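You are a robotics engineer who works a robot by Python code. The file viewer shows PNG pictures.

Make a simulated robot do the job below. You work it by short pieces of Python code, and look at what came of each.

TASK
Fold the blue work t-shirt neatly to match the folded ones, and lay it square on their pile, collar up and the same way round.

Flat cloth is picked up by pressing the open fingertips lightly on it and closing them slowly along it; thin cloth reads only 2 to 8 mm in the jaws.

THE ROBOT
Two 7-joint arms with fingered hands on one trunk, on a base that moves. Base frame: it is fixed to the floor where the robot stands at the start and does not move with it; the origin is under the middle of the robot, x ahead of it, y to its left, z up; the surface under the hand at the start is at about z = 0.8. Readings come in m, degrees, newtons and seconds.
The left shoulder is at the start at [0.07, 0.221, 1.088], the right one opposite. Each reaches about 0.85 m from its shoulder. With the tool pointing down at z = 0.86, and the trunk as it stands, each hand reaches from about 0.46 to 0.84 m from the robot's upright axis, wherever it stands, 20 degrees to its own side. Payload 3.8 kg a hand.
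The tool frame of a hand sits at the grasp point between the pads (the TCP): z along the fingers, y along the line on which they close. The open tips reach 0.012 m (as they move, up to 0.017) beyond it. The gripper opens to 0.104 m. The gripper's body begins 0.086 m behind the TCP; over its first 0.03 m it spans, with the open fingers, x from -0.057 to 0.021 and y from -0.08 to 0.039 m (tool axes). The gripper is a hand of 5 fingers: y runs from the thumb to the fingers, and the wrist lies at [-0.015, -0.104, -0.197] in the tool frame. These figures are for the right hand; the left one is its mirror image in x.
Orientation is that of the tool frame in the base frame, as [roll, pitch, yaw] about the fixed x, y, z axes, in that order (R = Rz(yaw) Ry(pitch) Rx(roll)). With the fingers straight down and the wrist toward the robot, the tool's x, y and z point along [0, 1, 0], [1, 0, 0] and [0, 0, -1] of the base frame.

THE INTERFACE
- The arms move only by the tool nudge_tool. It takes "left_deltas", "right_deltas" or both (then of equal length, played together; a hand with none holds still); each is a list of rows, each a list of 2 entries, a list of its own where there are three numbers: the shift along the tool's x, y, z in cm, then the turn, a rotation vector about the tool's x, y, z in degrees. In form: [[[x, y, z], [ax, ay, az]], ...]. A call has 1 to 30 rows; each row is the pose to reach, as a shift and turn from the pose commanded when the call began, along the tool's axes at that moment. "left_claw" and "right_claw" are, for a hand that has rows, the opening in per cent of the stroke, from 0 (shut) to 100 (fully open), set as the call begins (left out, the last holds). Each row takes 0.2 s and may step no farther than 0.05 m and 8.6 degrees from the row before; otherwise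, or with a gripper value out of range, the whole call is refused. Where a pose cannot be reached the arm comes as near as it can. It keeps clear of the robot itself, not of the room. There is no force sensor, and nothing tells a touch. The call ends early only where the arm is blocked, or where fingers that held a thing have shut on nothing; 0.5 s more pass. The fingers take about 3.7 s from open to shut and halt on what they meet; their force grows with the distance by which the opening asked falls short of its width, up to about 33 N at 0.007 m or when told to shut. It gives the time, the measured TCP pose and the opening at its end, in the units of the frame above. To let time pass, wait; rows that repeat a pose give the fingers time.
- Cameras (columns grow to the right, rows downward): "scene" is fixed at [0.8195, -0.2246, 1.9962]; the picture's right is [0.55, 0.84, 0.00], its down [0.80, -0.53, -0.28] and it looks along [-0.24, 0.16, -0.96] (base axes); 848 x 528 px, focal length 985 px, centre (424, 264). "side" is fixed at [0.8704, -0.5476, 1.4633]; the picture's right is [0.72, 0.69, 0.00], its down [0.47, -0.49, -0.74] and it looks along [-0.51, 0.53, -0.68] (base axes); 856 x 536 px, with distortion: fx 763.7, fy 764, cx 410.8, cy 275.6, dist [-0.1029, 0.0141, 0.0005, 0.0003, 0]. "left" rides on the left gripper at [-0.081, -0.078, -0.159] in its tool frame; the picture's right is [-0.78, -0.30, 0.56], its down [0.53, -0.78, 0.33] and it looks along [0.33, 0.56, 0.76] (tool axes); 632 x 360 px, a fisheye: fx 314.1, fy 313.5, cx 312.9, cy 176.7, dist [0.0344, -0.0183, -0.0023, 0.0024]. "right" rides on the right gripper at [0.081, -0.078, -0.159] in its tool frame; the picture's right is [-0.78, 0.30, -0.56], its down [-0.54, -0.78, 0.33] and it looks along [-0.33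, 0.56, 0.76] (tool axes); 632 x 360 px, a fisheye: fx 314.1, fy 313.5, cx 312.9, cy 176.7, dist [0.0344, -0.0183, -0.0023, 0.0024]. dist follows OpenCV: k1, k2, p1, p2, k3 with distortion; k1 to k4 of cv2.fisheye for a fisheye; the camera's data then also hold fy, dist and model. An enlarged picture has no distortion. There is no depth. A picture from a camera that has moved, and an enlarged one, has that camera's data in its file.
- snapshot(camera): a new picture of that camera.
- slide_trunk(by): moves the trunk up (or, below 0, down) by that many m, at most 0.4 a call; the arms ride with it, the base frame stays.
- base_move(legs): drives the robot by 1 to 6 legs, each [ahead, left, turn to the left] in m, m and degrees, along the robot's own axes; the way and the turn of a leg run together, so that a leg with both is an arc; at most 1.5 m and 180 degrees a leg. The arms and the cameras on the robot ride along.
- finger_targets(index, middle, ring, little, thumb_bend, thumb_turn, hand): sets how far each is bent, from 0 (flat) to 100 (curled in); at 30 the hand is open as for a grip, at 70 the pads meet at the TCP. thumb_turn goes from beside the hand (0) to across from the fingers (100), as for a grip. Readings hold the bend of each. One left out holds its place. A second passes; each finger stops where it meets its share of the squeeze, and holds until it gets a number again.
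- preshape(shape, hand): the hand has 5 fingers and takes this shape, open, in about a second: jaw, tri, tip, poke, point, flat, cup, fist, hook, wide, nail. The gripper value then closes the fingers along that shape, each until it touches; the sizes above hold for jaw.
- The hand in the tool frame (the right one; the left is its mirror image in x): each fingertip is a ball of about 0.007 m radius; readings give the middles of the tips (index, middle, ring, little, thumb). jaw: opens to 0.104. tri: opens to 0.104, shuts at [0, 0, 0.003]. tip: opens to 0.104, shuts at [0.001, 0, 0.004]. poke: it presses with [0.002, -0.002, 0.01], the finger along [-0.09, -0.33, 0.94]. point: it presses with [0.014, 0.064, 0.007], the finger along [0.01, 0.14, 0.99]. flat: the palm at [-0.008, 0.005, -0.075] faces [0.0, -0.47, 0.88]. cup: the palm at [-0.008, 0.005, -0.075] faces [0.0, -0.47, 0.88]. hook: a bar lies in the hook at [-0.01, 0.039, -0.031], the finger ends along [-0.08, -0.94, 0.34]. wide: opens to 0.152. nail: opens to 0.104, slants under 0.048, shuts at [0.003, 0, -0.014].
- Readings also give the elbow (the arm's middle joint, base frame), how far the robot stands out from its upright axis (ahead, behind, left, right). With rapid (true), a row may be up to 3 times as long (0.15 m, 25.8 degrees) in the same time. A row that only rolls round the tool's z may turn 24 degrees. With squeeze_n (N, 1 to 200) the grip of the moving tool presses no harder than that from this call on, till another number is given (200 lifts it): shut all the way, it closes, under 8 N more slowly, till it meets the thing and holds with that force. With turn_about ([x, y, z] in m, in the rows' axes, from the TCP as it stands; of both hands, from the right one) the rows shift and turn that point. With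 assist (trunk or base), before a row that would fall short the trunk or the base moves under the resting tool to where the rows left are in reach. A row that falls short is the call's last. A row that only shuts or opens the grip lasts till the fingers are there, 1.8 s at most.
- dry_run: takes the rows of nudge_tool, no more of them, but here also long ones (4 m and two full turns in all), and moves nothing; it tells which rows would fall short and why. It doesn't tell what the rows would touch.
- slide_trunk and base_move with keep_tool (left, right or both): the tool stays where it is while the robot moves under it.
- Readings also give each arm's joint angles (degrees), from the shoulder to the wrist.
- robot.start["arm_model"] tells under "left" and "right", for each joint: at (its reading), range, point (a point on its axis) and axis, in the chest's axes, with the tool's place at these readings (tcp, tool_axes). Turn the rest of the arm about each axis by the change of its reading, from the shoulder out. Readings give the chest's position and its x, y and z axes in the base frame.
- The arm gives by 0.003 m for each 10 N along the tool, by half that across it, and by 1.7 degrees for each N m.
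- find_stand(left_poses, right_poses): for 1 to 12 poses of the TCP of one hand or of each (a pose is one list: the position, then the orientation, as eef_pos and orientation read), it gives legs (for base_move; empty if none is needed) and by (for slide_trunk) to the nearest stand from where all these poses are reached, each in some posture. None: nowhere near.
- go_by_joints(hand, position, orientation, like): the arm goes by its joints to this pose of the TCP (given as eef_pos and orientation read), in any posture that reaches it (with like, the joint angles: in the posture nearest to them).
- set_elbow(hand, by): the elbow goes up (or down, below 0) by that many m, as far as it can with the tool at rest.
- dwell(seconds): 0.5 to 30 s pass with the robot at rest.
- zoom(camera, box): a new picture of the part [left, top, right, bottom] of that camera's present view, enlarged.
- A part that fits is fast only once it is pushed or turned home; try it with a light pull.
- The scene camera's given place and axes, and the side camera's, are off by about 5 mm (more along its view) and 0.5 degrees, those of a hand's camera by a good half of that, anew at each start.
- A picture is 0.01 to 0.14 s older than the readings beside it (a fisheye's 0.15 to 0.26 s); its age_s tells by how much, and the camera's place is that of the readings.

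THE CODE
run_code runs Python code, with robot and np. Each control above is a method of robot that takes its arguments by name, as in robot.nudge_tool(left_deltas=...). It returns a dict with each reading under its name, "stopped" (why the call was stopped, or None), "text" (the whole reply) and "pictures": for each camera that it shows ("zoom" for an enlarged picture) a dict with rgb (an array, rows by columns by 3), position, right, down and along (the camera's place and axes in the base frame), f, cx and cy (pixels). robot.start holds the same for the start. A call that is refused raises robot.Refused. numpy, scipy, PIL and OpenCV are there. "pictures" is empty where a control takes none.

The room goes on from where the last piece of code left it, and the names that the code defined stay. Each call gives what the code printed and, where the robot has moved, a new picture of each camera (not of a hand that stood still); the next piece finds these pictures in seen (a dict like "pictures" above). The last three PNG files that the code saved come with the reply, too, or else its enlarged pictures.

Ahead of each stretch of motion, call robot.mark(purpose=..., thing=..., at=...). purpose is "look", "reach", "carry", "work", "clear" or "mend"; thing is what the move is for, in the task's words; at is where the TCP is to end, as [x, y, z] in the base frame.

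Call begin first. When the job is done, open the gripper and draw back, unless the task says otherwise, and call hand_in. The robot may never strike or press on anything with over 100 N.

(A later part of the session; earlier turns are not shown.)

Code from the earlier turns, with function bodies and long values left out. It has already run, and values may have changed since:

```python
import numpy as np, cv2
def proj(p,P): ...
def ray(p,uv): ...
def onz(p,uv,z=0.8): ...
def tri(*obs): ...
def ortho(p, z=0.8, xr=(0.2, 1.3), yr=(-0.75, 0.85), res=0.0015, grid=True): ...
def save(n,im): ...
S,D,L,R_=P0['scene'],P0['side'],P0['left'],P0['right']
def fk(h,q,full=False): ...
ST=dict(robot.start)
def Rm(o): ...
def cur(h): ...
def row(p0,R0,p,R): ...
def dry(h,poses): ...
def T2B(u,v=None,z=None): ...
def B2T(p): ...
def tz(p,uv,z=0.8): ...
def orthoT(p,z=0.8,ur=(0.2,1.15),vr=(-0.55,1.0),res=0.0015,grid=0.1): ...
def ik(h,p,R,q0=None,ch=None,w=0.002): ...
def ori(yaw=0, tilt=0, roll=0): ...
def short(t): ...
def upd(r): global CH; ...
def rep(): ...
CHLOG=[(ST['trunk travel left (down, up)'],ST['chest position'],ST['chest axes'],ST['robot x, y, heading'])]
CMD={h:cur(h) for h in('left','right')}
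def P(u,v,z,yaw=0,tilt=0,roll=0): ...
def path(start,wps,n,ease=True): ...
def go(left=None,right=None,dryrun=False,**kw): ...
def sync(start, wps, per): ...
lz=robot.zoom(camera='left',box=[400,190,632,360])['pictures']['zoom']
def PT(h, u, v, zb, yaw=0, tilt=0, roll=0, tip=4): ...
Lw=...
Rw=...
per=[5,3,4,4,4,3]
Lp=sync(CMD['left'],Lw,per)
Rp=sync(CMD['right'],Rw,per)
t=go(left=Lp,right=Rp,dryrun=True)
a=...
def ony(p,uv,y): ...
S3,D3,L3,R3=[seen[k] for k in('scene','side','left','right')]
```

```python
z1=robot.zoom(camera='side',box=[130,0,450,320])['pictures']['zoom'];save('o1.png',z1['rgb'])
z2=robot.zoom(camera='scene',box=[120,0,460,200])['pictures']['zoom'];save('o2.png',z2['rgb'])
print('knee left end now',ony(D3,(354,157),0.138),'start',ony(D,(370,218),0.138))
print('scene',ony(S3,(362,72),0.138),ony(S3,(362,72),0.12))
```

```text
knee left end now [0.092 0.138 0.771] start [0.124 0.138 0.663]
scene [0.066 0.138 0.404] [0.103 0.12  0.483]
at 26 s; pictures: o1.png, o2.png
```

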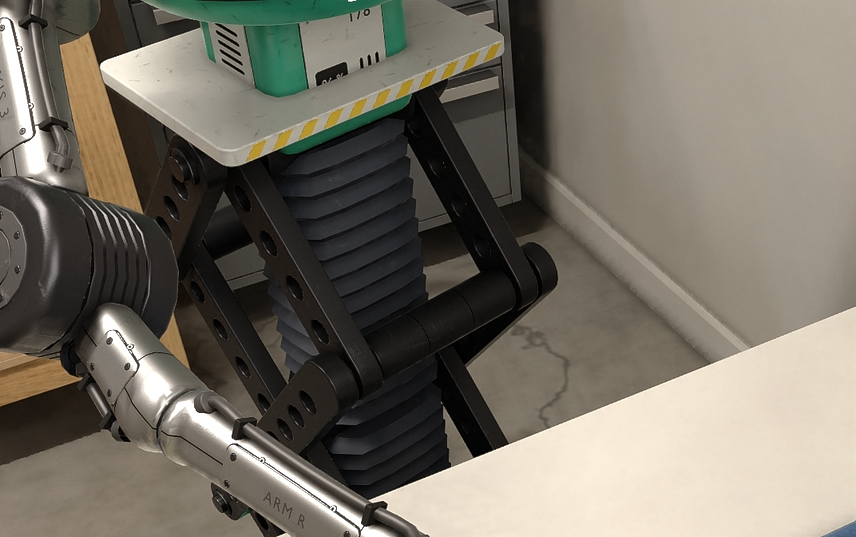

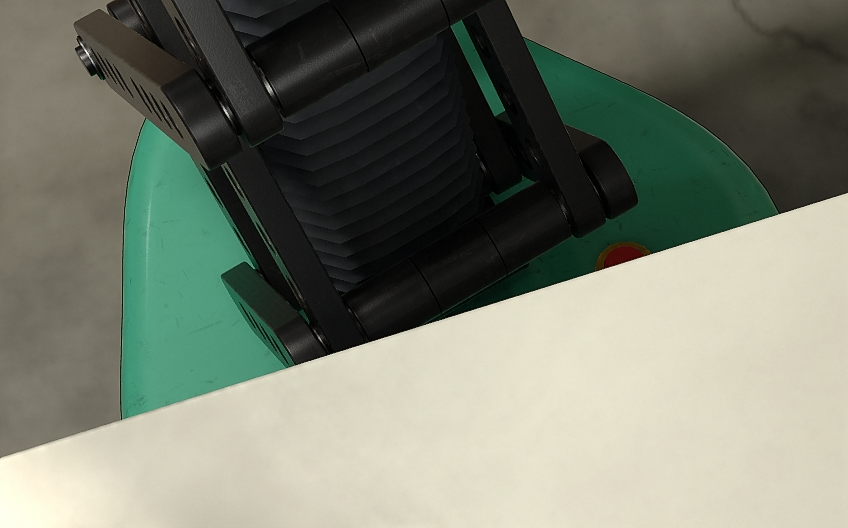

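```python
def base_uv():
    b=ST['robot x, y, heading'];return B2T([b[0],b[1],0])[:2],b[2]+14
def leg_to(u,v,psi,frm=None):
    # one leg; way and turn run together as an arc
    (p0,ps0)=frm or base_uv();d=np.array([u,v])-np.array(p0);a=np.radians(ps0)
    dl=np.array([[np.cos(a),np.sin(a)],[-np.sin(a),np.cos(a)]])@d
    th=np.radians(psi-ps0)
    if abs(th)>1e-6:
        V=np.array([[np.sin(th),-(1-np.cos(th))],[1-np.cos(th),np.sin(th)]])/th;dl=np.linalg.solve(V,dl)
    return [float(dl[0]),float(dl[1]),float(psi-ps0)]
def resync():
    for h in('left','right'): CMD[h]=cur(h)
robot.mark(purpose='reach',thing='blue work t-shirt, far sleeve and hem corner',at=list(T2B(0.965,-0.135,0.815)))
r=upd(robot.slide_trunk(by=-0.17,keep_tool='both'));print(r['stopped']);rep()
CHLOG.append((ST['trunk travel left (down, up)'],ST['chest position'],ST['chest axes'],ST['robot x, y, heading']))
if not r['stopped'] and min(ST['left_elbow'][2],ST['right_elbow'][2])>0.91:
    lg=leg_to(0.135,0.045,12);print(lg)
    r=upd(robot.base_move(legs=[lg]));print(r['stopped']);print(r['text'][:400]);rep()
resync()
```

```text
None
left uvz [0.6714 0.3339 0.8823] z-axis [ 0.34 -0.01 -0.94] y-axis [0.94 0.   0.34] w 0.0425 q [103.6, 45.5, -92.2, 86.2, 52.9, -38.8, 45.5] elbow [0.2  0.47 1.05]
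right uvz [ 0.7881 -0.1703  0.8805] z-axis [ 0.34  0.   -0.94] y-axis [ 0.94 -0.    0.34] w 0.0423 q [59.3, 41.4, -25.2, 87.3, 23.0, -65.0, 32.7] elbow [ 0.35 -0.33  0.91]
t 29.1 base uv [ 0.    -0.001] psi 14.1 chest [0.0434, 0.0001, 1.0645] pitch 14.6 [-0.143, 0.314] [0.78, 0.32, 0.48, 0.48]
[0.14166747185279494, 0.014255305581647159, -2.0999999999999996]
None
time_s: 31.4
left_eef_pos: [0.8797, 0.1476, 0.8798]
left_orientation: [160.1, 0.3, 73.9]
left_grip_width: 0.0425
left_shape: jaw
left_bend: [54.0, 55.0, 54.0, 54.0, 53.0, 100.0]
left_fingertips: [[-0.0052, 0.0267, 0.0036], [0.0106, 0.0272, 0.0031], [0.0278, 0.0282, -0.0002], [0.0433, 0.0303, -0.0115], [-0.0001, -0.0291, 0.0038]]
left_joint angles: [103.5, 45.4, -92.3, 86.1, 52.9, -38.8, 45.5]
left
left uvz [0.8179 0.356  0.8798] z-axis [ 0.34 -0.02 -0.94] y-axis [ 0.94 -0.03  0.34] w 0.0425 q [103.5, 45.4, -92.3, 86.1, 52.9, -38.8, 45.5] elbow [0.35 0.51 1.05]
right uvz [ 0.9166 -0.1516  0.8782] z-axis [ 0.34 -0.01 -0.94] y-axis [ 0.94 -0.04  0.34] w 0.0423 q [59.2, 41.4, -25.2, 87.3, 22.9, -65.0, 32.7] elbow [ 0.47 -0.3   0.91]
t 31.4 base uv [0.137 0.047] psi 11.9 chest [0.1857, 0.0104, 1.0645] pitch 14.7 [-0.144, 0.313] [0.78, 0.35, 0.48, 0.48]
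at 31 s; pictures: scene, right, left, side
```

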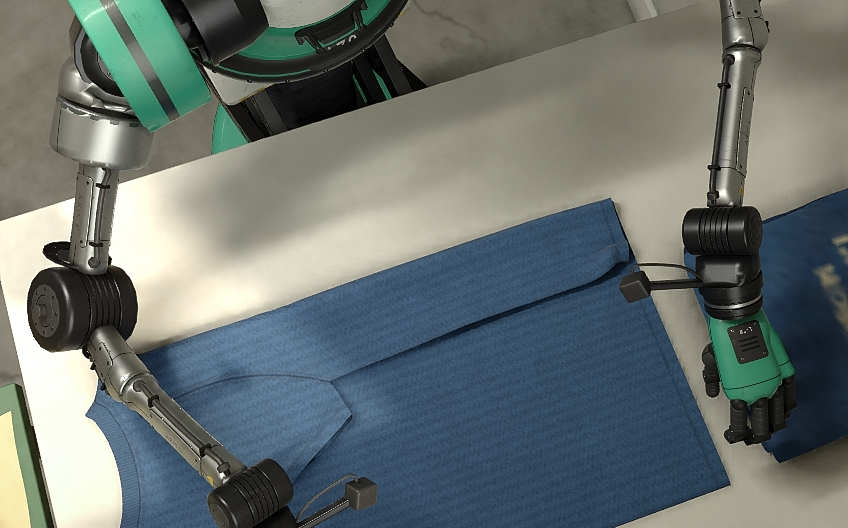

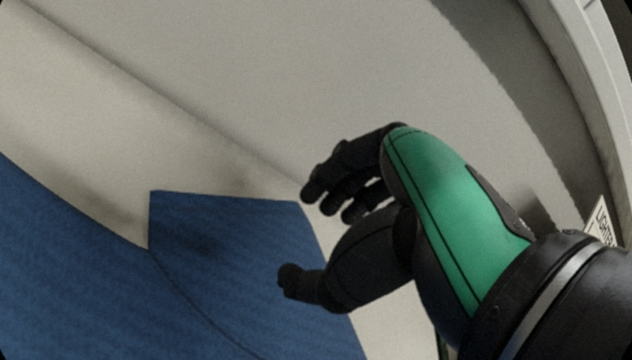

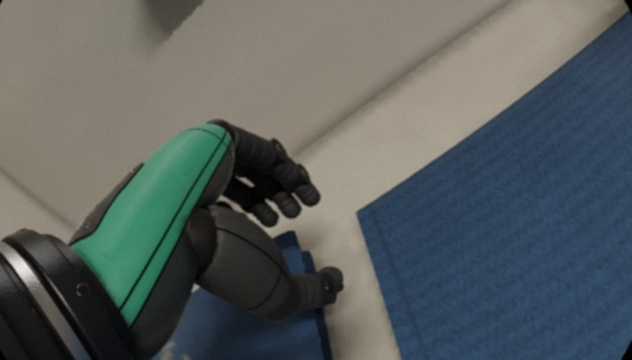

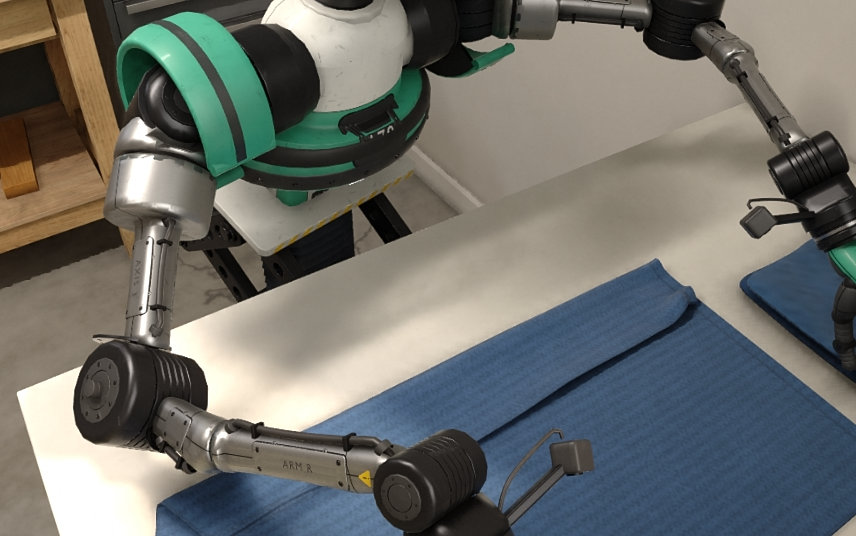

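```python
L4,R4=seen['left'],seen['right']
print('hem corner',tz(L4,(357,212),0.802),'edge',tz(L4,(480,135),0.802),tz(L4,(397,340),0.802))
print('cuff lo',tz(R4,(151,190),0.802),'hi',tz(R4,(298,202),0.802),'armpit',tz(R4,(148,250),0.802),'wall foot',tz(R4,(200,132),0.8))
zr=robot.zoom(camera='right',box=[120,130,400,360])['pictures']['zoom'];save('o1.png',orthoT(zr,0.802,(0.75,1.12),(-0.35,0.05),0.0006))
for ru,rv in [(0.965,-0.14),(0.975,-0.15),(0.985,-0.16)]:
    print(ru,go(right=[P(ru,rv,0.83),P(ru,rv,0.81)],dryrun=True)[:200])
for lu in (0.862,0.87,0.88): print(lu,go(left=[P(lu,0.335,0.83),P(lu,0.335,0.81)],dryrun=True)[:200])
```

```text
hem corner [0.896 0.355 0.802] edge [0.889 0.222 0.802] [0.765 0.355 0.802]
cuff lo [ 0.948 -0.056  0.802] hi [ 1.029 -0.188  0.802] armpit [ 0.901 -0.075  0.802] wall foot [ 1.043 -0.065  0.8  ]
0.965 every row is in reach
0.975 every row is in reach
0.985 every row is in reach
0.862 every row is in reach
0.87 every row is in reach
0.88 every row is in reach
at 31 s; pictures: scene, side, o1.png
```

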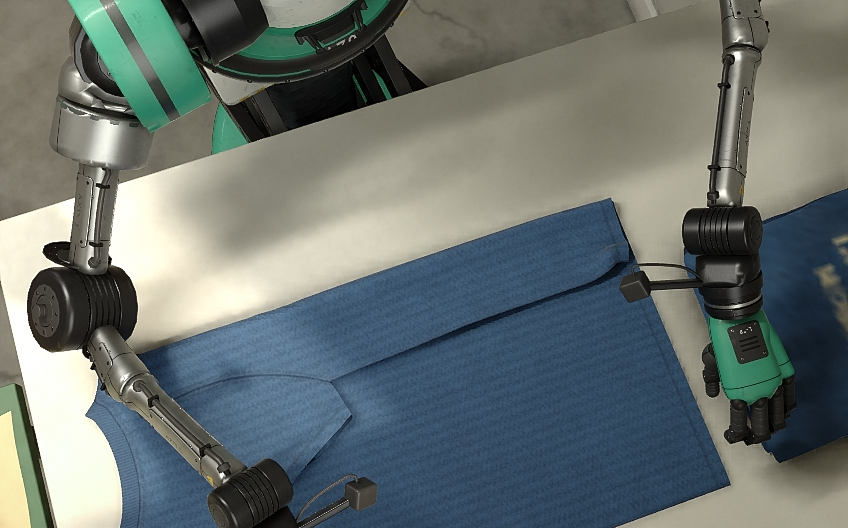

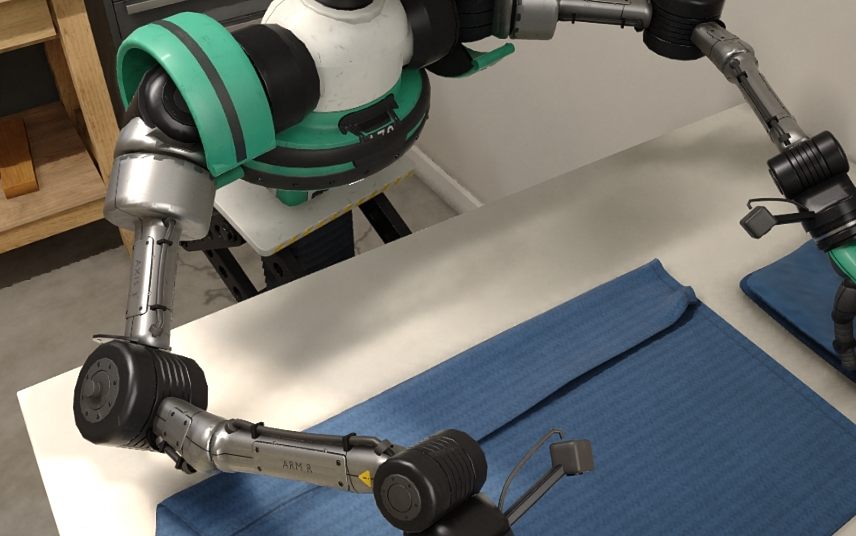

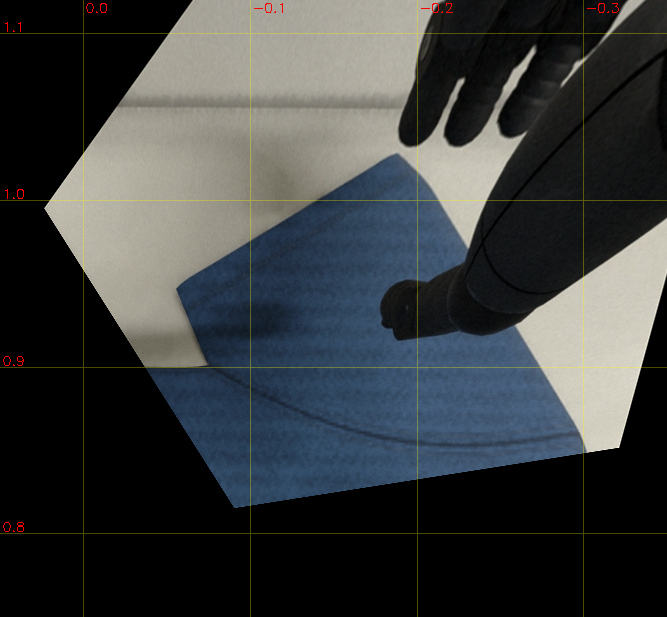

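```python
robot.mark(purpose='reach',thing='blue work t-shirt, far sleeve and hem corner',at=list(T2B(0.972,-0.158,0.812)))
r=upd(robot.set_elbow(hand='right',by=0.12));print(r['stopped']);rep();resync()
Lp=sync(CMD['left'],[P(0.850,0.333,0.850,0,5),P(0.860,0.329,0.824,0,0),P(0.860,0.329,0.8105)],[4,2,2])
Rp=sync(CMD['right'],[P(0.960,-0.157,0.848,0,5),P(0.972,-0.158,0.823,0,0),P(0.972,-0.158,0.8095)],[4,2,2])
t=go(left=Lp,right=Rp,dryrun=True);print(t)
if 'every row' in t:
    r=go(left=Lp,right=Rp);rep()
    a=robot.zoom(camera='left',box=[230,150,410,330])['pictures']['zoom']
    b=robot.zoom(camera='right',box=[220,150,400,330])['pictures']['zoom']
```

```text
None
left uvz [0.8175 0.3558 0.8807] z-axis [ 0.34 -0.02 -0.94] y-axis [ 0.94 -0.03  0.34] w 0.0425 q [103.5, 45.4, -92.3, 86.1, 52.9, -38.8, 45.5] elbow [0.35 0.51 1.05]
right uvz [ 0.9162 -0.1522  0.8791] z-axis [ 0.35 -0.01 -0.94] y-axis [ 0.94 -0.04  0.35] w 0.0423 q [94.2, 59.2, -80.2, 87.4, 39.0, -51.5, 58.4] elbow [ 0.48 -0.35  1.03]
t 33.0 base uv [0.137 0.047] psi 11.9 chest [0.1849, 0.0106, 1.0648] pitch 14.6 [-0.144, 0.313] [0.78, 0.35, 0.48, 0.52]
every row is in reach
left meas-cmd uvz mm [-0.9  0.   3.1]
right meas-cmd uvz mm [-0.8  0.5  4.9]
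left uvz [0.8591 0.329  0.8136] z-axis [ 0. -0. -1.] y-axis [1. 0. 0.] w 0.0426 q [100.4, 19.2, -90.4, 47.0, 76.1, -50.7, 20.6] elbow [0.43 0.4  1.03]
right uvz [ 0.9712 -0.1575  0.8144] z-axis [ 0. -0. -1.] y-axis [ 1.  0. -0.] w 0.0427 q [96.0, 31.5, -76.5, 34.6, 67.8, -53.4, 17.6] elbow [ 0.54 -0.22  1.02]
t 34.9 base uv [0.137 0.047] psi 11.9 chest [0.1831, 0.0108, 1.0651] pitch 14.5 [-0.144, 0.313] [0.84, 0.35, 0.35, 0.43]
at 35 s; pictures: scene, right, left, side, 105_zoom.png, 106_zoom.png
```

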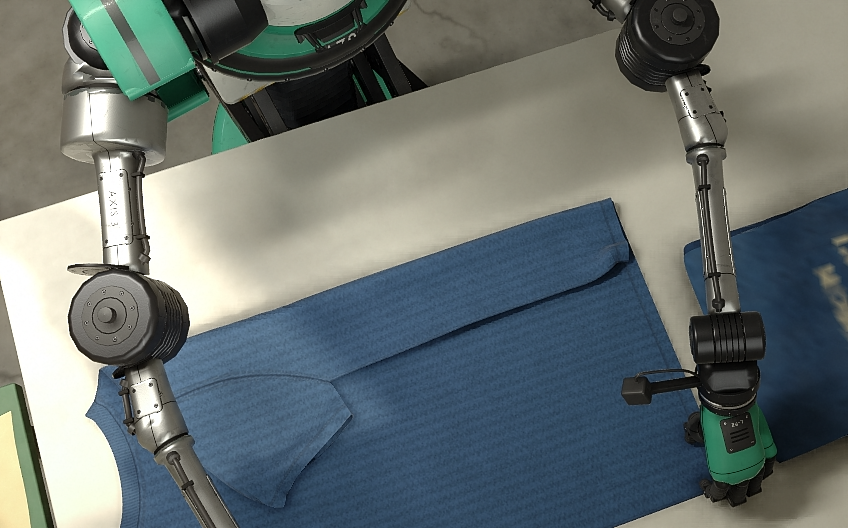

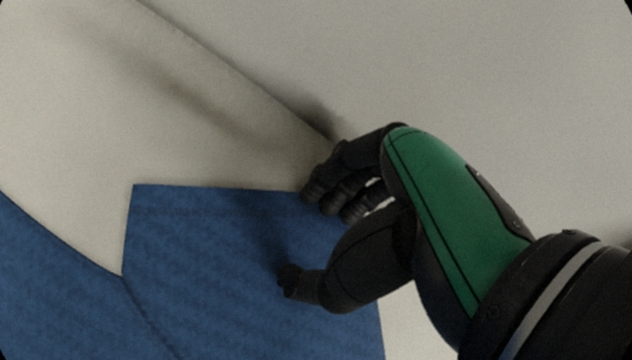

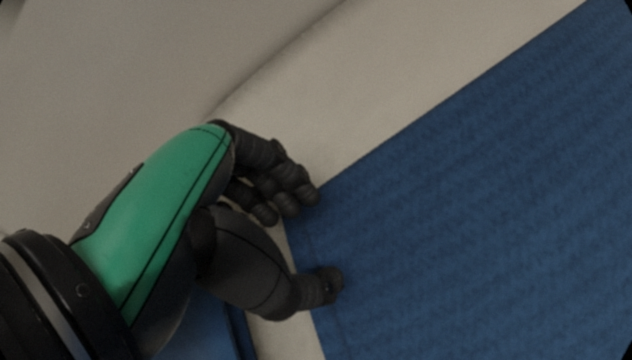

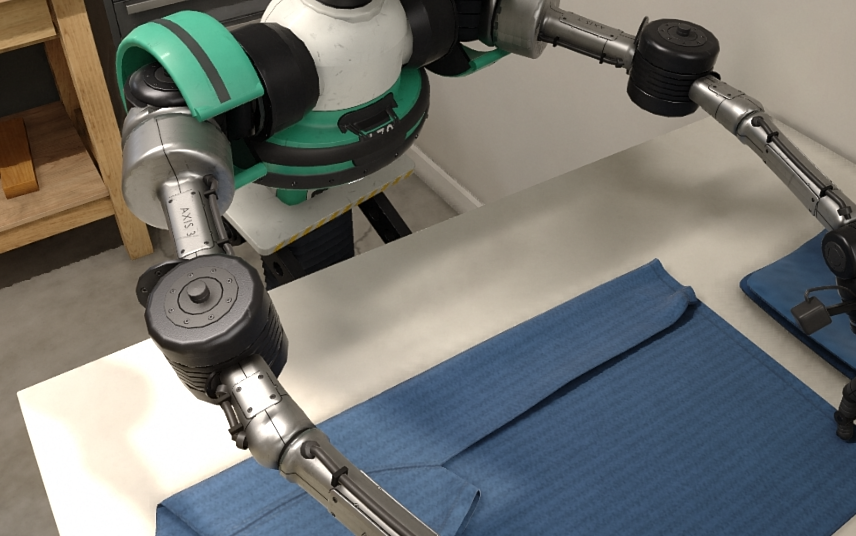

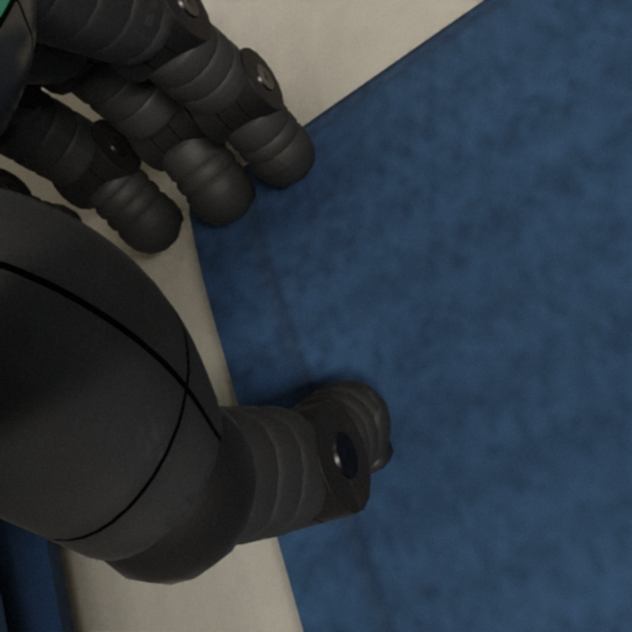

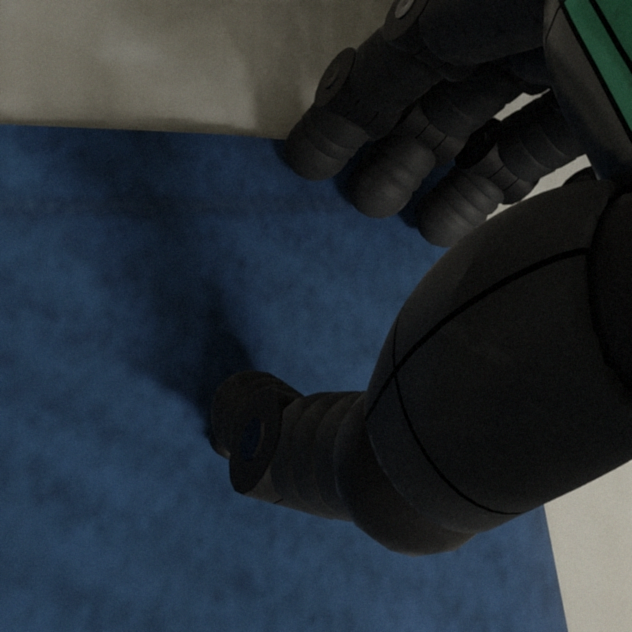

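```python
robot.mark(purpose='work',thing='blue work t-shirt, pinch the far side',at=list(T2B(0.954,-0.158,0.812)))
f=np.clip(np.arange(1,10)/7.5,0,1)
Lp=[P(0.860-0.018*k,0.329,0.8100) for k in f]
Rp=[P(0.972-0.018*k,-0.158,0.8098) for k in f]
r=go(left=Lp,right=Rp,left_claw=0,right_claw=0);rep();print(ST['left_fingertips'],ST['right_fingertips'])
a=robot.zoom(camera='left',box=[230,150,410,330])['pictures']['zoom']
b=robot.zoom(camera='right',box=[220,150,400,330])['pictures']['zoom']
sc=robot.snapshot(camera='scene')['pictures']['scene']
save('o1.png',a['rgb']);save('o2.png',b['rgb'])
save('o3.png',orthoT(sc,0.806,(0.3,1.0),(-0.45,0.6),0.001))
```

```text
left meas-cmd uvz mm [-0.3 -0.5  4.5]
right meas-cmd uvz mm [-0.4  1.3  5.3]
left uvz [0.8417 0.3285 0.8145] z-axis [ 0. -0. -1.] y-axis [1. 0. 0.] w 0.0 q [101.8, 24.4, -93.2, 56.5, 74.8, -50.5, 26.4] elbow [0.42 0.43 1.04]
right uvz [ 0.9536 -0.1567  0.8151] z-axis [ 0. -0. -1.] y-axis [ 1.  0. -0.] w 0.0 q [96.2, 38.4, -80.3, 47.1, 67.4, -54.5, 24.9] elbow [ 0.53 -0.26  1.02]
t 37.2 base uv [0.137 0.047] psi 11.9 chest [0.1833, 0.011, 1.0647] pitch 14.5 [-0.144, 0.313] [0.8, 0.35, 0.38, 0.44]
[[-0.0077, 0.0026, 0.0035], [0.0111, 0.0027, 0.0046], [0.0278, -0.0001, 0.0001], [0.0427, 0.0019, -0.0122], [0.0001, -0.0119, 0.0031]] [[0.0064, 0.0063, 0.0044], [-0.0108, 0.0027, 0.0055], [-0.0286, 0.0007, 0.0001], [-0.0433, 0.0023, -0.0123], [0.0003, -0.0097, 0.0043]]
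at 37 s; pictures: scene, right, left, side, o1.png, o2.png, o3.png
```

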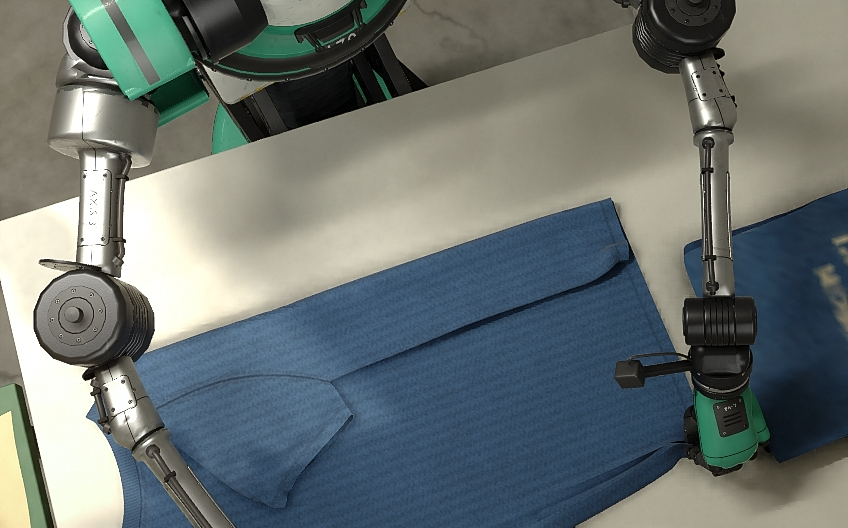

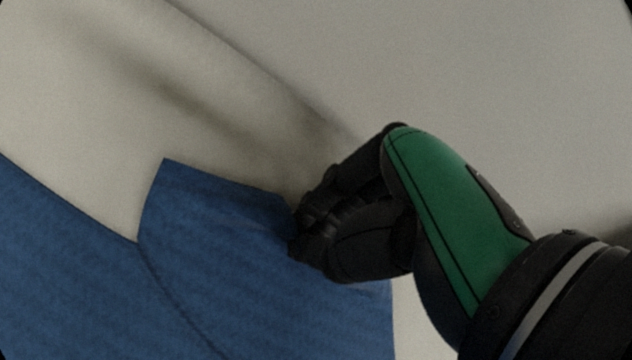

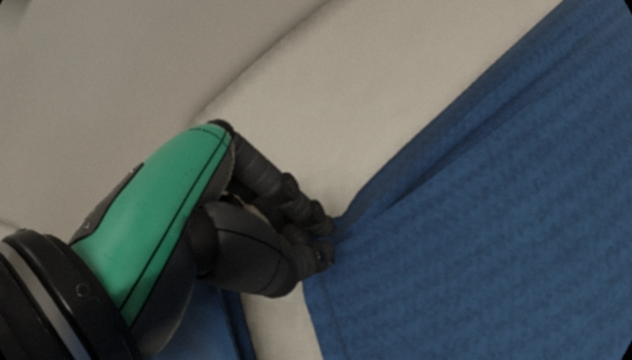

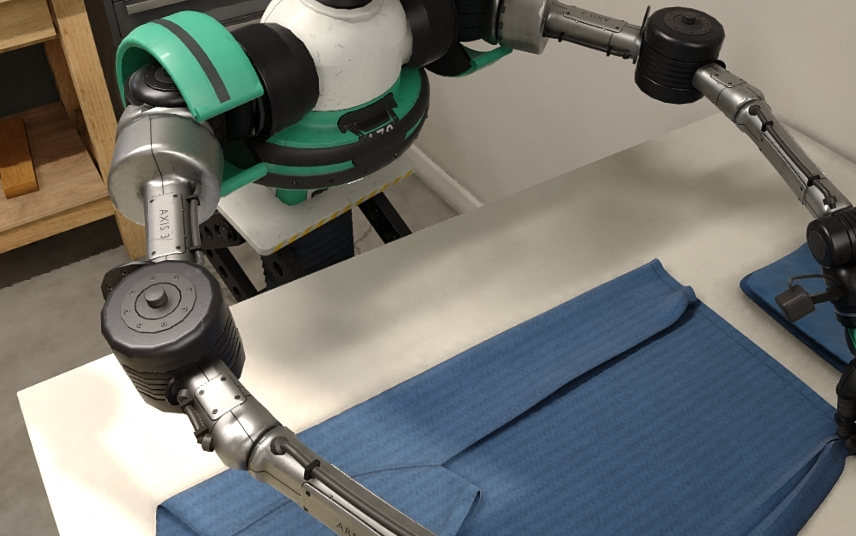

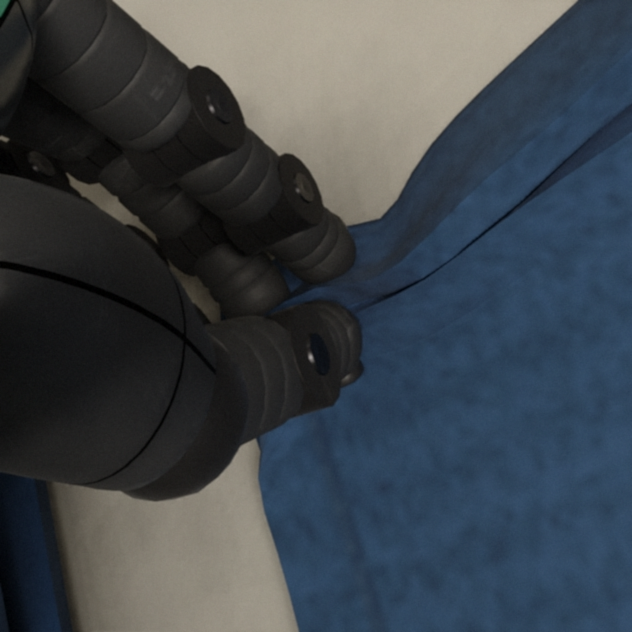

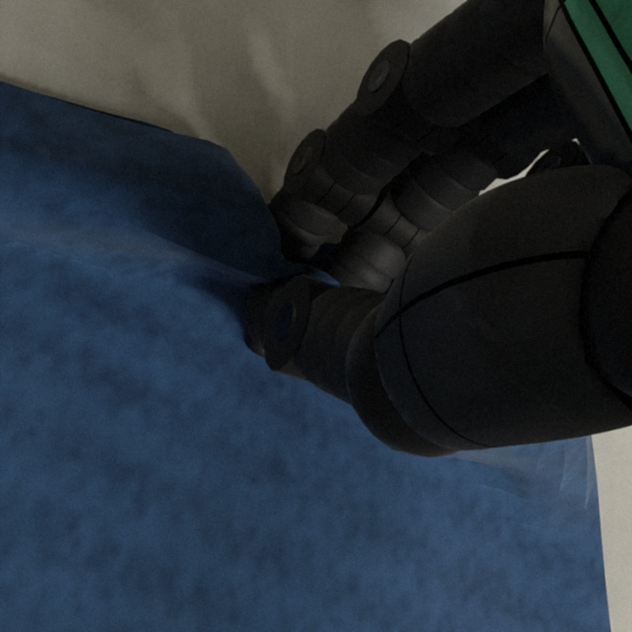

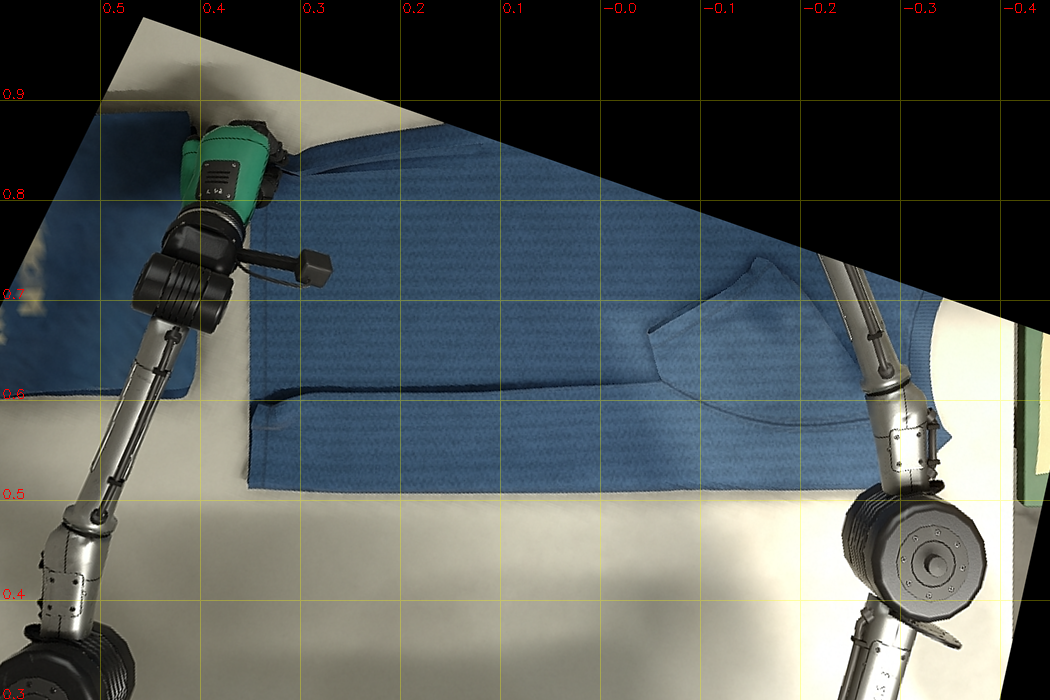

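```python
Rw=[P(0.945,-0.158,0.838,0,3),P(0.905,-0.158,0.900,0,8),P(0.845,-0.158,0.945,0,12),P(0.785,-0.158,0.957,0,15)]
Lw=[P(0.837,0.329,0.826,0,2),P(0.823,0.329,0.847,0,7),P(0.803,0.329,0.865,0,12),P(0.780,0.329,0.872,0,15)]
Rp=sync(CMD['right'],Rw,[2,3,3,3]);Lp=sync(CMD['left'],Lw,[2,3,3,3])
t=go(left=Lp,right=Rp,dryrun=True);print(t)
if 'every row' in t:
    robot.mark(purpose='work',thing='blue work t-shirt, fold the far side in',at=list(T2B(0.628,-0.158,0.838)))
    r=go(left=Lp,right=Rp);rep();print(ST['left_fingertips'],ST['right_fingertips'])
```

```text
every row is in reach
left meas-cmd uvz mm [-0.3 -0.4  0.2]
right meas-cmd uvz mm [-0.6  0.8  0.8]
left uvz [0.7797 0.3286 0.8722] z-axis [ 0.25 -0.   -0.97] y-axis [0.97 0.   0.25] w 0.0 q [106.0, 46.6, -94.4, 94.7, 52.0, -47.8, 52.8] elbow [0.35 0.51 1.06]
right uvz [ 0.7844 -0.1572  0.9578] z-axis [ 0.26 -0.   -0.97] y-axis [0.97 0.   0.26] w 0.0 q [102.1, 77.0, -75.4, 116.2, 53.5, -68.9, 55.3] elbow [ 0.41 -0.41  1.06]
t 40.7 base uv [0.137 0.047] psi 11.9 chest [0.1852, 0.0105, 1.0637] pitch 14.7 [-0.144, 0.313] [0.73, 0.35, 0.48, 0.57]
[[-0.0067, 0.0036, 0.0051], [0.0105, 0.0041, 0.0038], [0.0278, -0.0001, 0.0001], [0.0427, 0.0019, -0.0122], [0.0, -0.0092, 0.0032]] [[0.0056, 0.0037, 0.0043], [-0.0112, 0.0017, 0.005], [-0.0286, 0.0007, 0.0001], [-0.0433, 0.0023, -0.0123], [0.0, -0.0047, 0.0032]]
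at 41 s; pictures: scene, right, left, side
```

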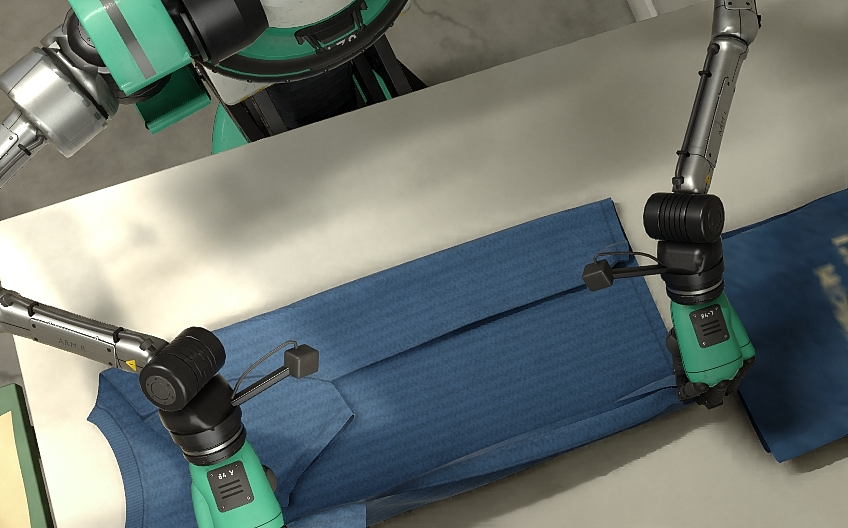

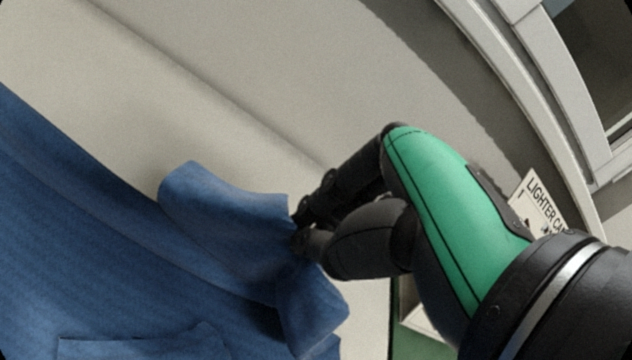

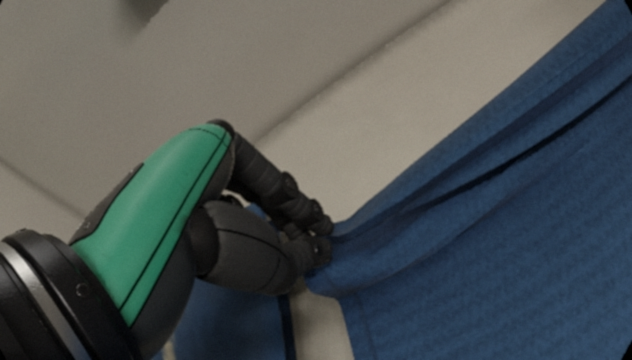

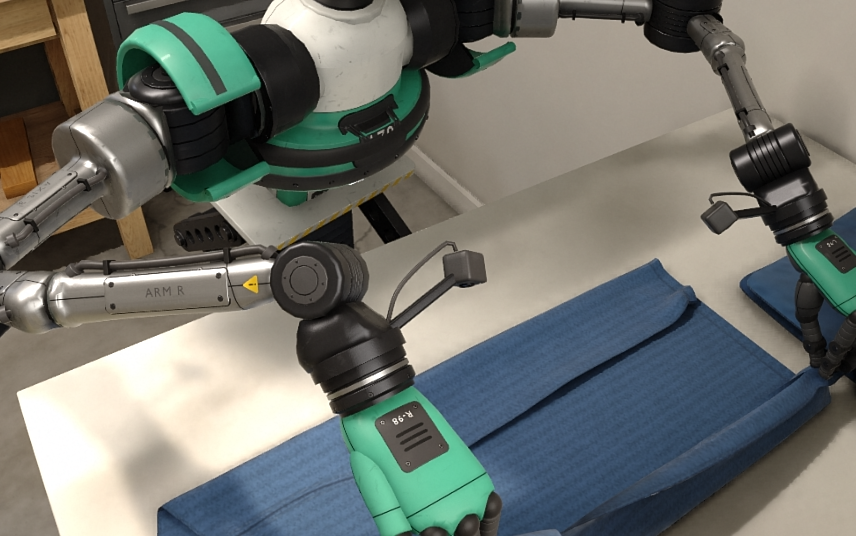

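```python
robot.mark(purpose='work',thing='blue work t-shirt, fold the far side in',at=list(T2B(0.628,-0.158,0.838)))
lg=leg_to(0.08,0.09,-3);print(lg)
r=upd(robot.base_move(legs=[lg],keep_tool='both'));print(r['stopped']);rep();resync()
R2=[P(0.712,-0.158,0.936,0,15),P(0.656,-0.158,0.889,0,13),P(0.628,-0.158,0.838,0,10)]
L2=[P(0.762,0.329,0.865,0,15),P(0.748,0.329,0.850,0,13),P(0.740,0.329,0.832,0,10)]
Rp=sync(CMD['right'],R2,[3,3,3]);Lp=sync(CMD['left'],L2,[3,3,3])
t=go(left=Lp+[P(0.70,0.329,0.82),P(0.64,0.32,0.82),P(0.66,0.1,0.82)],right=Rp+[P(0.60,-0.158,0.825),P(0.55,-0.158,0.825),P(0.50,-0.158,0.825)],dryrun=True);print(t)
if 'every row' in t and not r['stopped']:
    r=go(left=Lp,right=Rp);rep()
    sc=robot.snapshot(camera='scene')['pictures']['scene']
    save('o3.png',orthoT(sc,0.808,(0.3,1.0),(-0.45,0.6),0.001))
```

```text
[-0.053866538181724745, 0.0475521644905569, -14.9]
None
left uvz [0.7795 0.3295 0.8719] z-axis [ 0.26  0.   -0.97] y-axis [ 0.97 -0.    0.26] w 0.0 q [105.2, 59.0, -94.0, 96.0, 48.7, -50.2, 56.4] elbow [0.36 0.53 1.05]
right uvz [ 0.7856 -0.1565  0.9577] z-axis [ 0.25 -0.   -0.97] y-axis [ 0.97 -0.    0.25] w 0.0 q [103.0, 46.6, -76.9, 86.6, 55.4, -60.9, 42.1] elbow [ 0.36 -0.34  1.06]
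t 43.8 base uv [0.077 0.088] psi -2.8 chest [0.1376, 0.0552, 1.0651] pitch 14.6 [-0.144, 0.312] [0.75, 0.36, 0.52, 0.49]
every row is in reach
left meas-cmd uvz mm [ 0.2  0.1 -0.8]
right meas-cmd uvz mm [-0.3 -0.4 -0.1]
left uvz [0.7402 0.3291 0.8312] z-axis [ 0.18  0.   -0.98] y-axis [ 0.98 -0.    0.18] w 0.0 q [101.9, 62.5, -94.6, 102.0, 48.5, -52.2, 58.3] elbow [0.34 0.54 1.05]
right uvz [ 0.6277 -0.1584  0.8379] z-axis [ 0.18  0.   -0.98] y-axis [0.98 0.   0.18] w 0.0 q [89.4, 70.3, -81.0, 123.6, 42.7, -60.5, 61.5] elbow [ 0.26 -0.41  1.03]
t 46.2 base uv [0.077 0.088] psi -2.8 chest [0.1376, 0.0552, 1.0654] pitch 14.6 [-0.144, 0.312] [0.69, 0.36, 0.53, 0.55]
at 46 s; pictures: scene, right, left, side, o3.png
```

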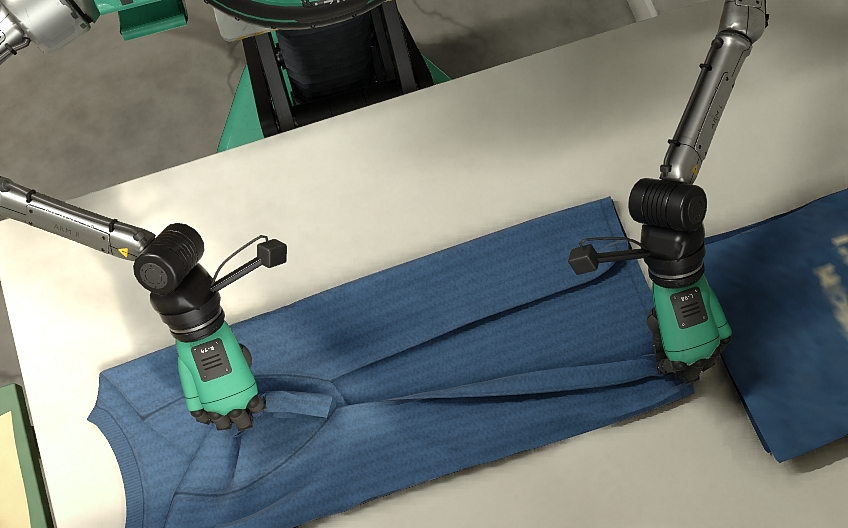

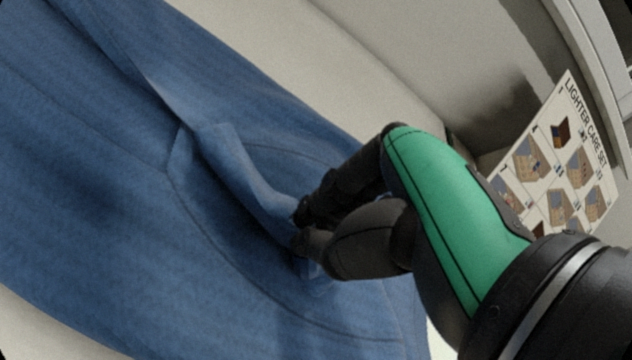

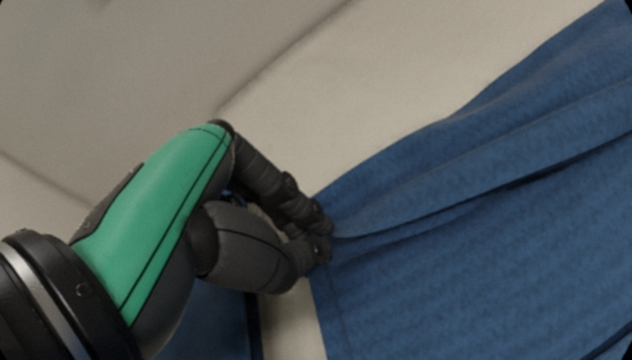

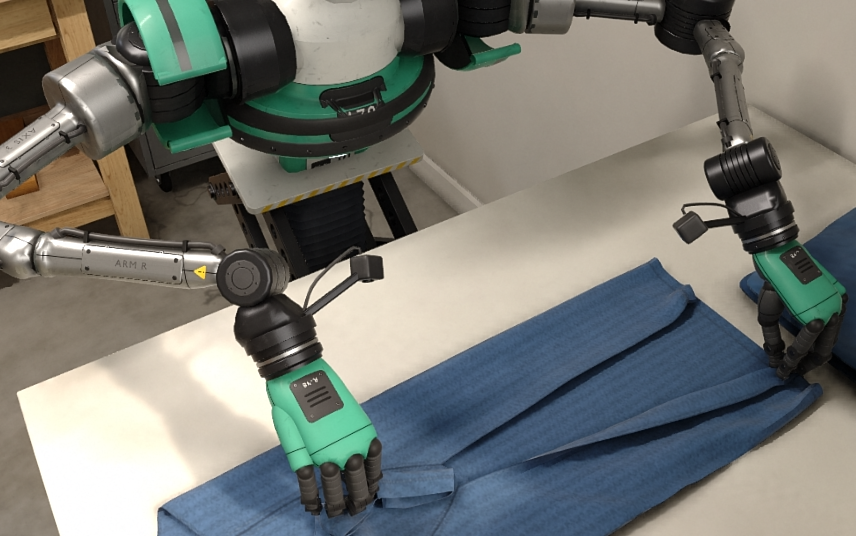

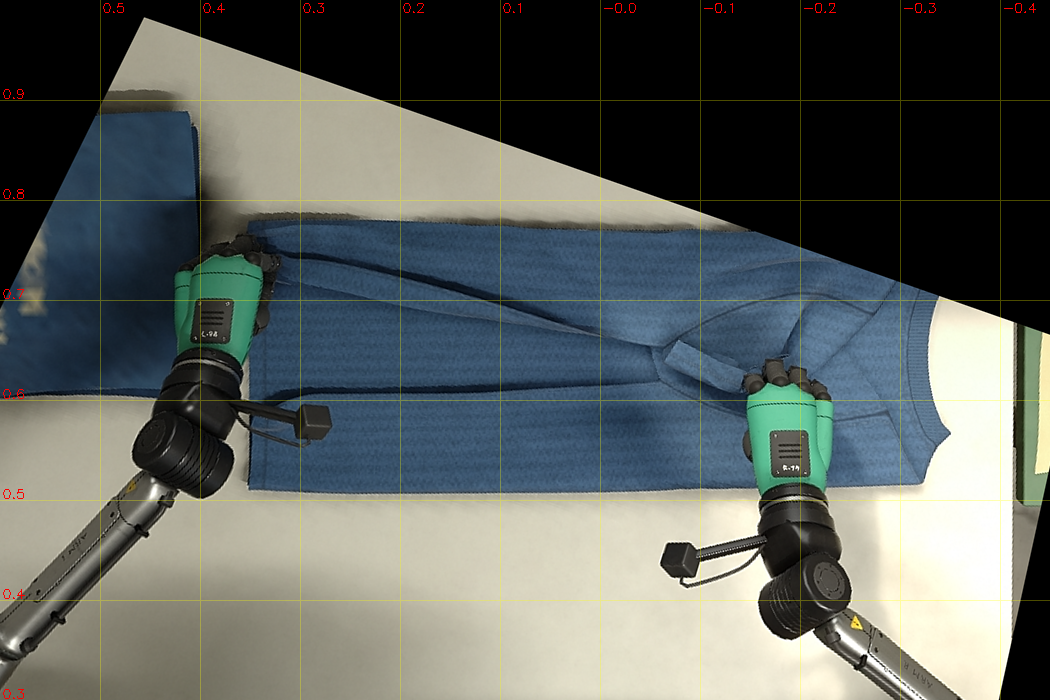

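```python
robot.mark(purpose='work',thing='blue work t-shirt, fold the far side in',at=list(T2B(0.660,-0.158,0.836)))
R2=[P(0.655,-0.158,0.885,0,10),P(0.682,-0.158,0.890,0,8),P(0.662,-0.158,0.836,0,5)]
L2=[P(0.746,0.329,0.842,0,10),P(0.752,0.329,0.843,0,8),P(0.749,0.329,0.830,0,5)]
r=go(left=sync(CMD['left'],L2,[3,2,4]),right=sync(CMD['right'],R2,[3,2,4]));rep()
sc=robot.snapshot(camera='scene')['pictures']['scene']
save('o3.png',orthoT(sc,0.808,(0.4,0.95),(-0.45,0.6),0.001))
```

```text
left meas-cmd uvz mm [-0.4  0.2  0.6]
right meas-cmd uvz mm [-0.8 -0.1  0.1]
left uvz [0.7486 0.3292 0.8306] z-axis [ 0.09  0.   -1.  ] y-axis [ 1.   -0.    0.09] w 0.0 q [102.7, 58.8, -93.6, 95.7, 56.8, -54.7, 51.4] elbow [0.36 0.53 1.05]
right uvz [ 0.6612 -0.1581  0.8361] z-axis [ 0.09  0.   -1.  ] y-axis [1.   0.   0.09] w 0.0 q [91.6, 62.9, -80.5, 112.5, 50.8, -62.4, 54.2] elbow [ 0.29 -0.39  1.02]
t 48.5 base uv [0.077 0.088] psi -2.8 chest [0.1373, 0.0551, 1.0653] pitch 14.6 [-0.144, 0.312] [0.7, 0.36, 0.52, 0.54]
at 49 s; pictures: scene, right, left, side, o3.png
```

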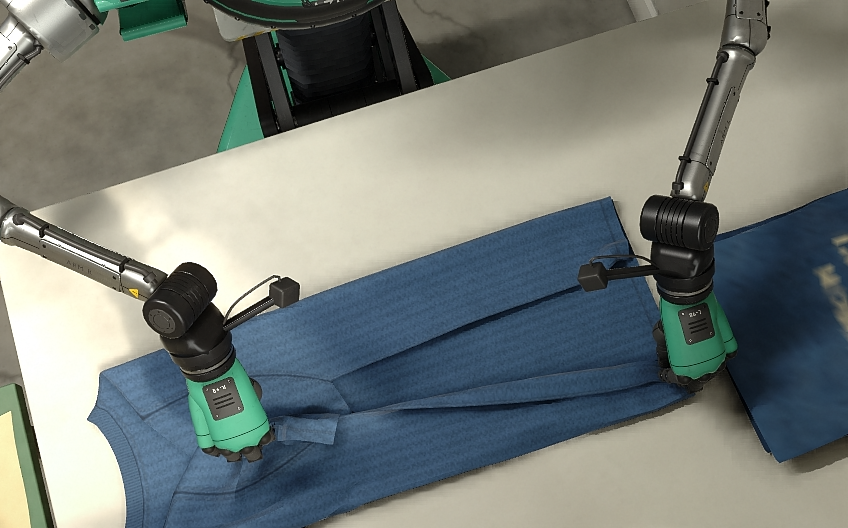

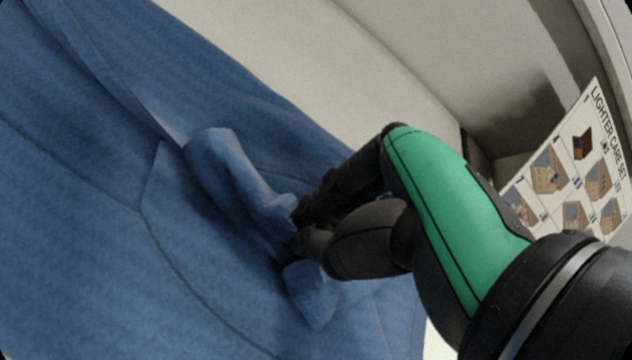

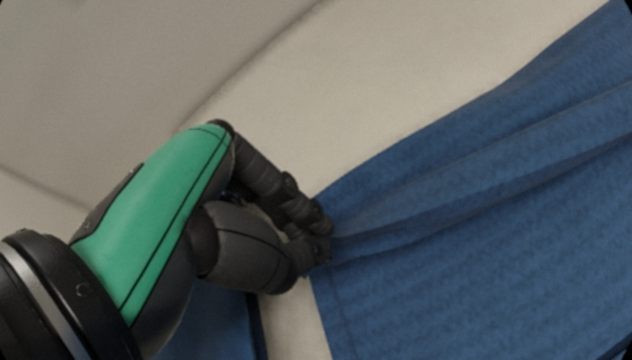

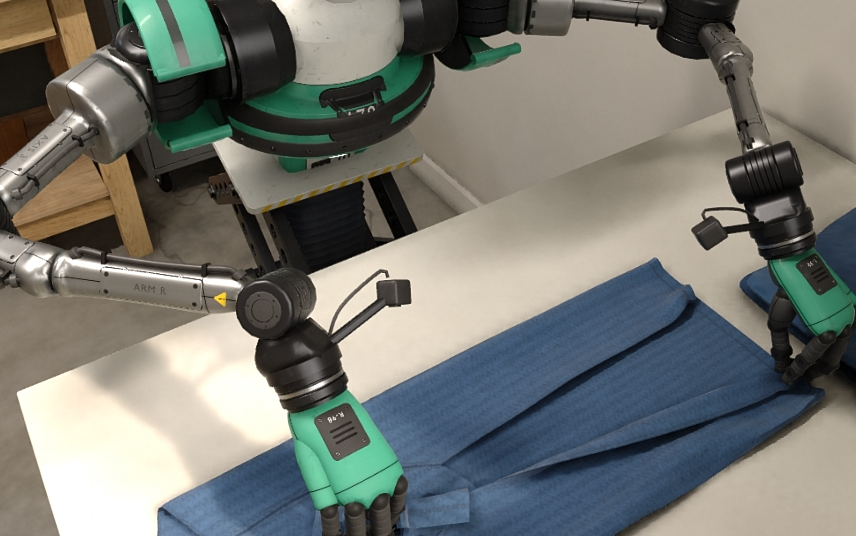

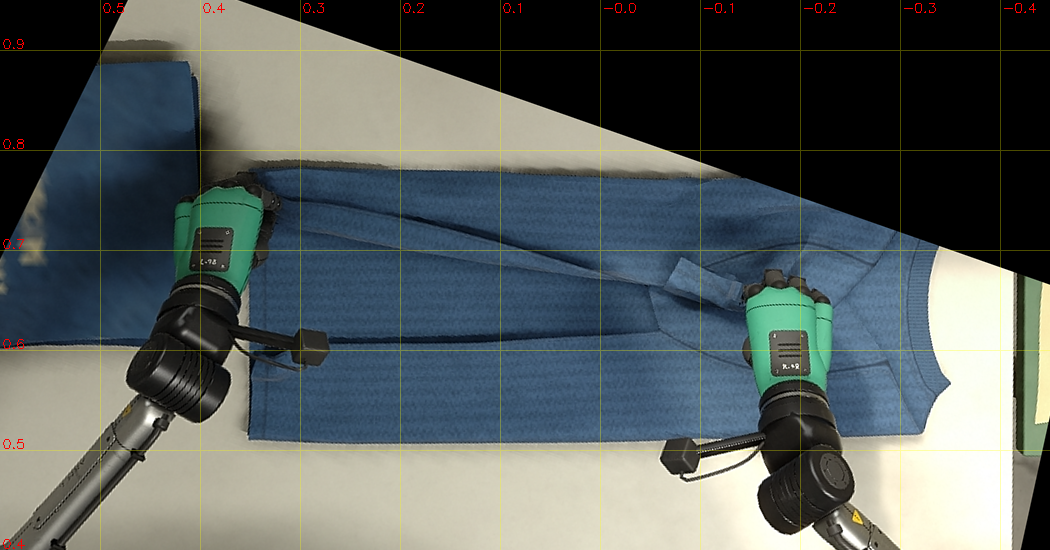

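```python
robot.mark(purpose='clear',thing='blue work t-shirt, far side',at=list(T2B(0.655,-0.158,0.836)))
r=go(left=sync(CMD['left'],[P(0.746,0.329,0.831,0,-3),P(0.738,0.329,0.833,0,-15)],[3,4]),right=sync(CMD['right'],[P(0.660,-0.158,0.836,0,-3),P(0.657,-0.158,0.838,0,-15)],[3,4]),left_claw=40,right_claw=40);rep()
a=robot.zoom(camera='left',box=[230,60,560,330])['pictures']['zoom']
b=robot.zoom(camera='right',box=[130,90,420,360])['pictures']['zoom']
save('o1.png',orthoT(a,0.815,(0.58,0.85),(0.0,0.4),0.0005))
save('o2.png',orthoT(b,0.815,(0.5,0.85),(-0.35,0.05),0.0005))
c=robot.zoom(camera='side',box=[280,330,856,536])['pictures']['zoom'];save('o3.png',c['rgb'])
```

```text
left meas-cmd uvz mm [ 0.5  0.  -0.2]
right meas-cmd uvz mm [ 0.  -0.3  0. ]
left uvz [0.7385 0.329  0.8328] z-axis [-0.26  0.   -0.97] y-axis [ 0.97  0.   -0.26] w 0.0422 q [106.1, 48.5, -93.2, 77.9, 79.1, -69.8, 34.7] elbow [0.4  0.49 1.06]
right uvz [ 0.657  -0.1583  0.838 ] z-axis [-0.26 -0.   -0.97] y-axis [ 0.97  0.   -0.26] w 0.0429 q [97.2, 52.6, -80.4, 95.7, 71.8, -77.2, 40.6] elbow [ 0.34 -0.36  1.03]
t 50.4 base uv [0.077 0.088] psi -2.8 chest [0.1378, 0.0551, 1.0653] pitch 14.6 [-0.144, 0.312] [0.72, 0.36, 0.48, 0.51]
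at 50 s; pictures: scene, right, left, side, o1.png, o2.png, o3.png
```

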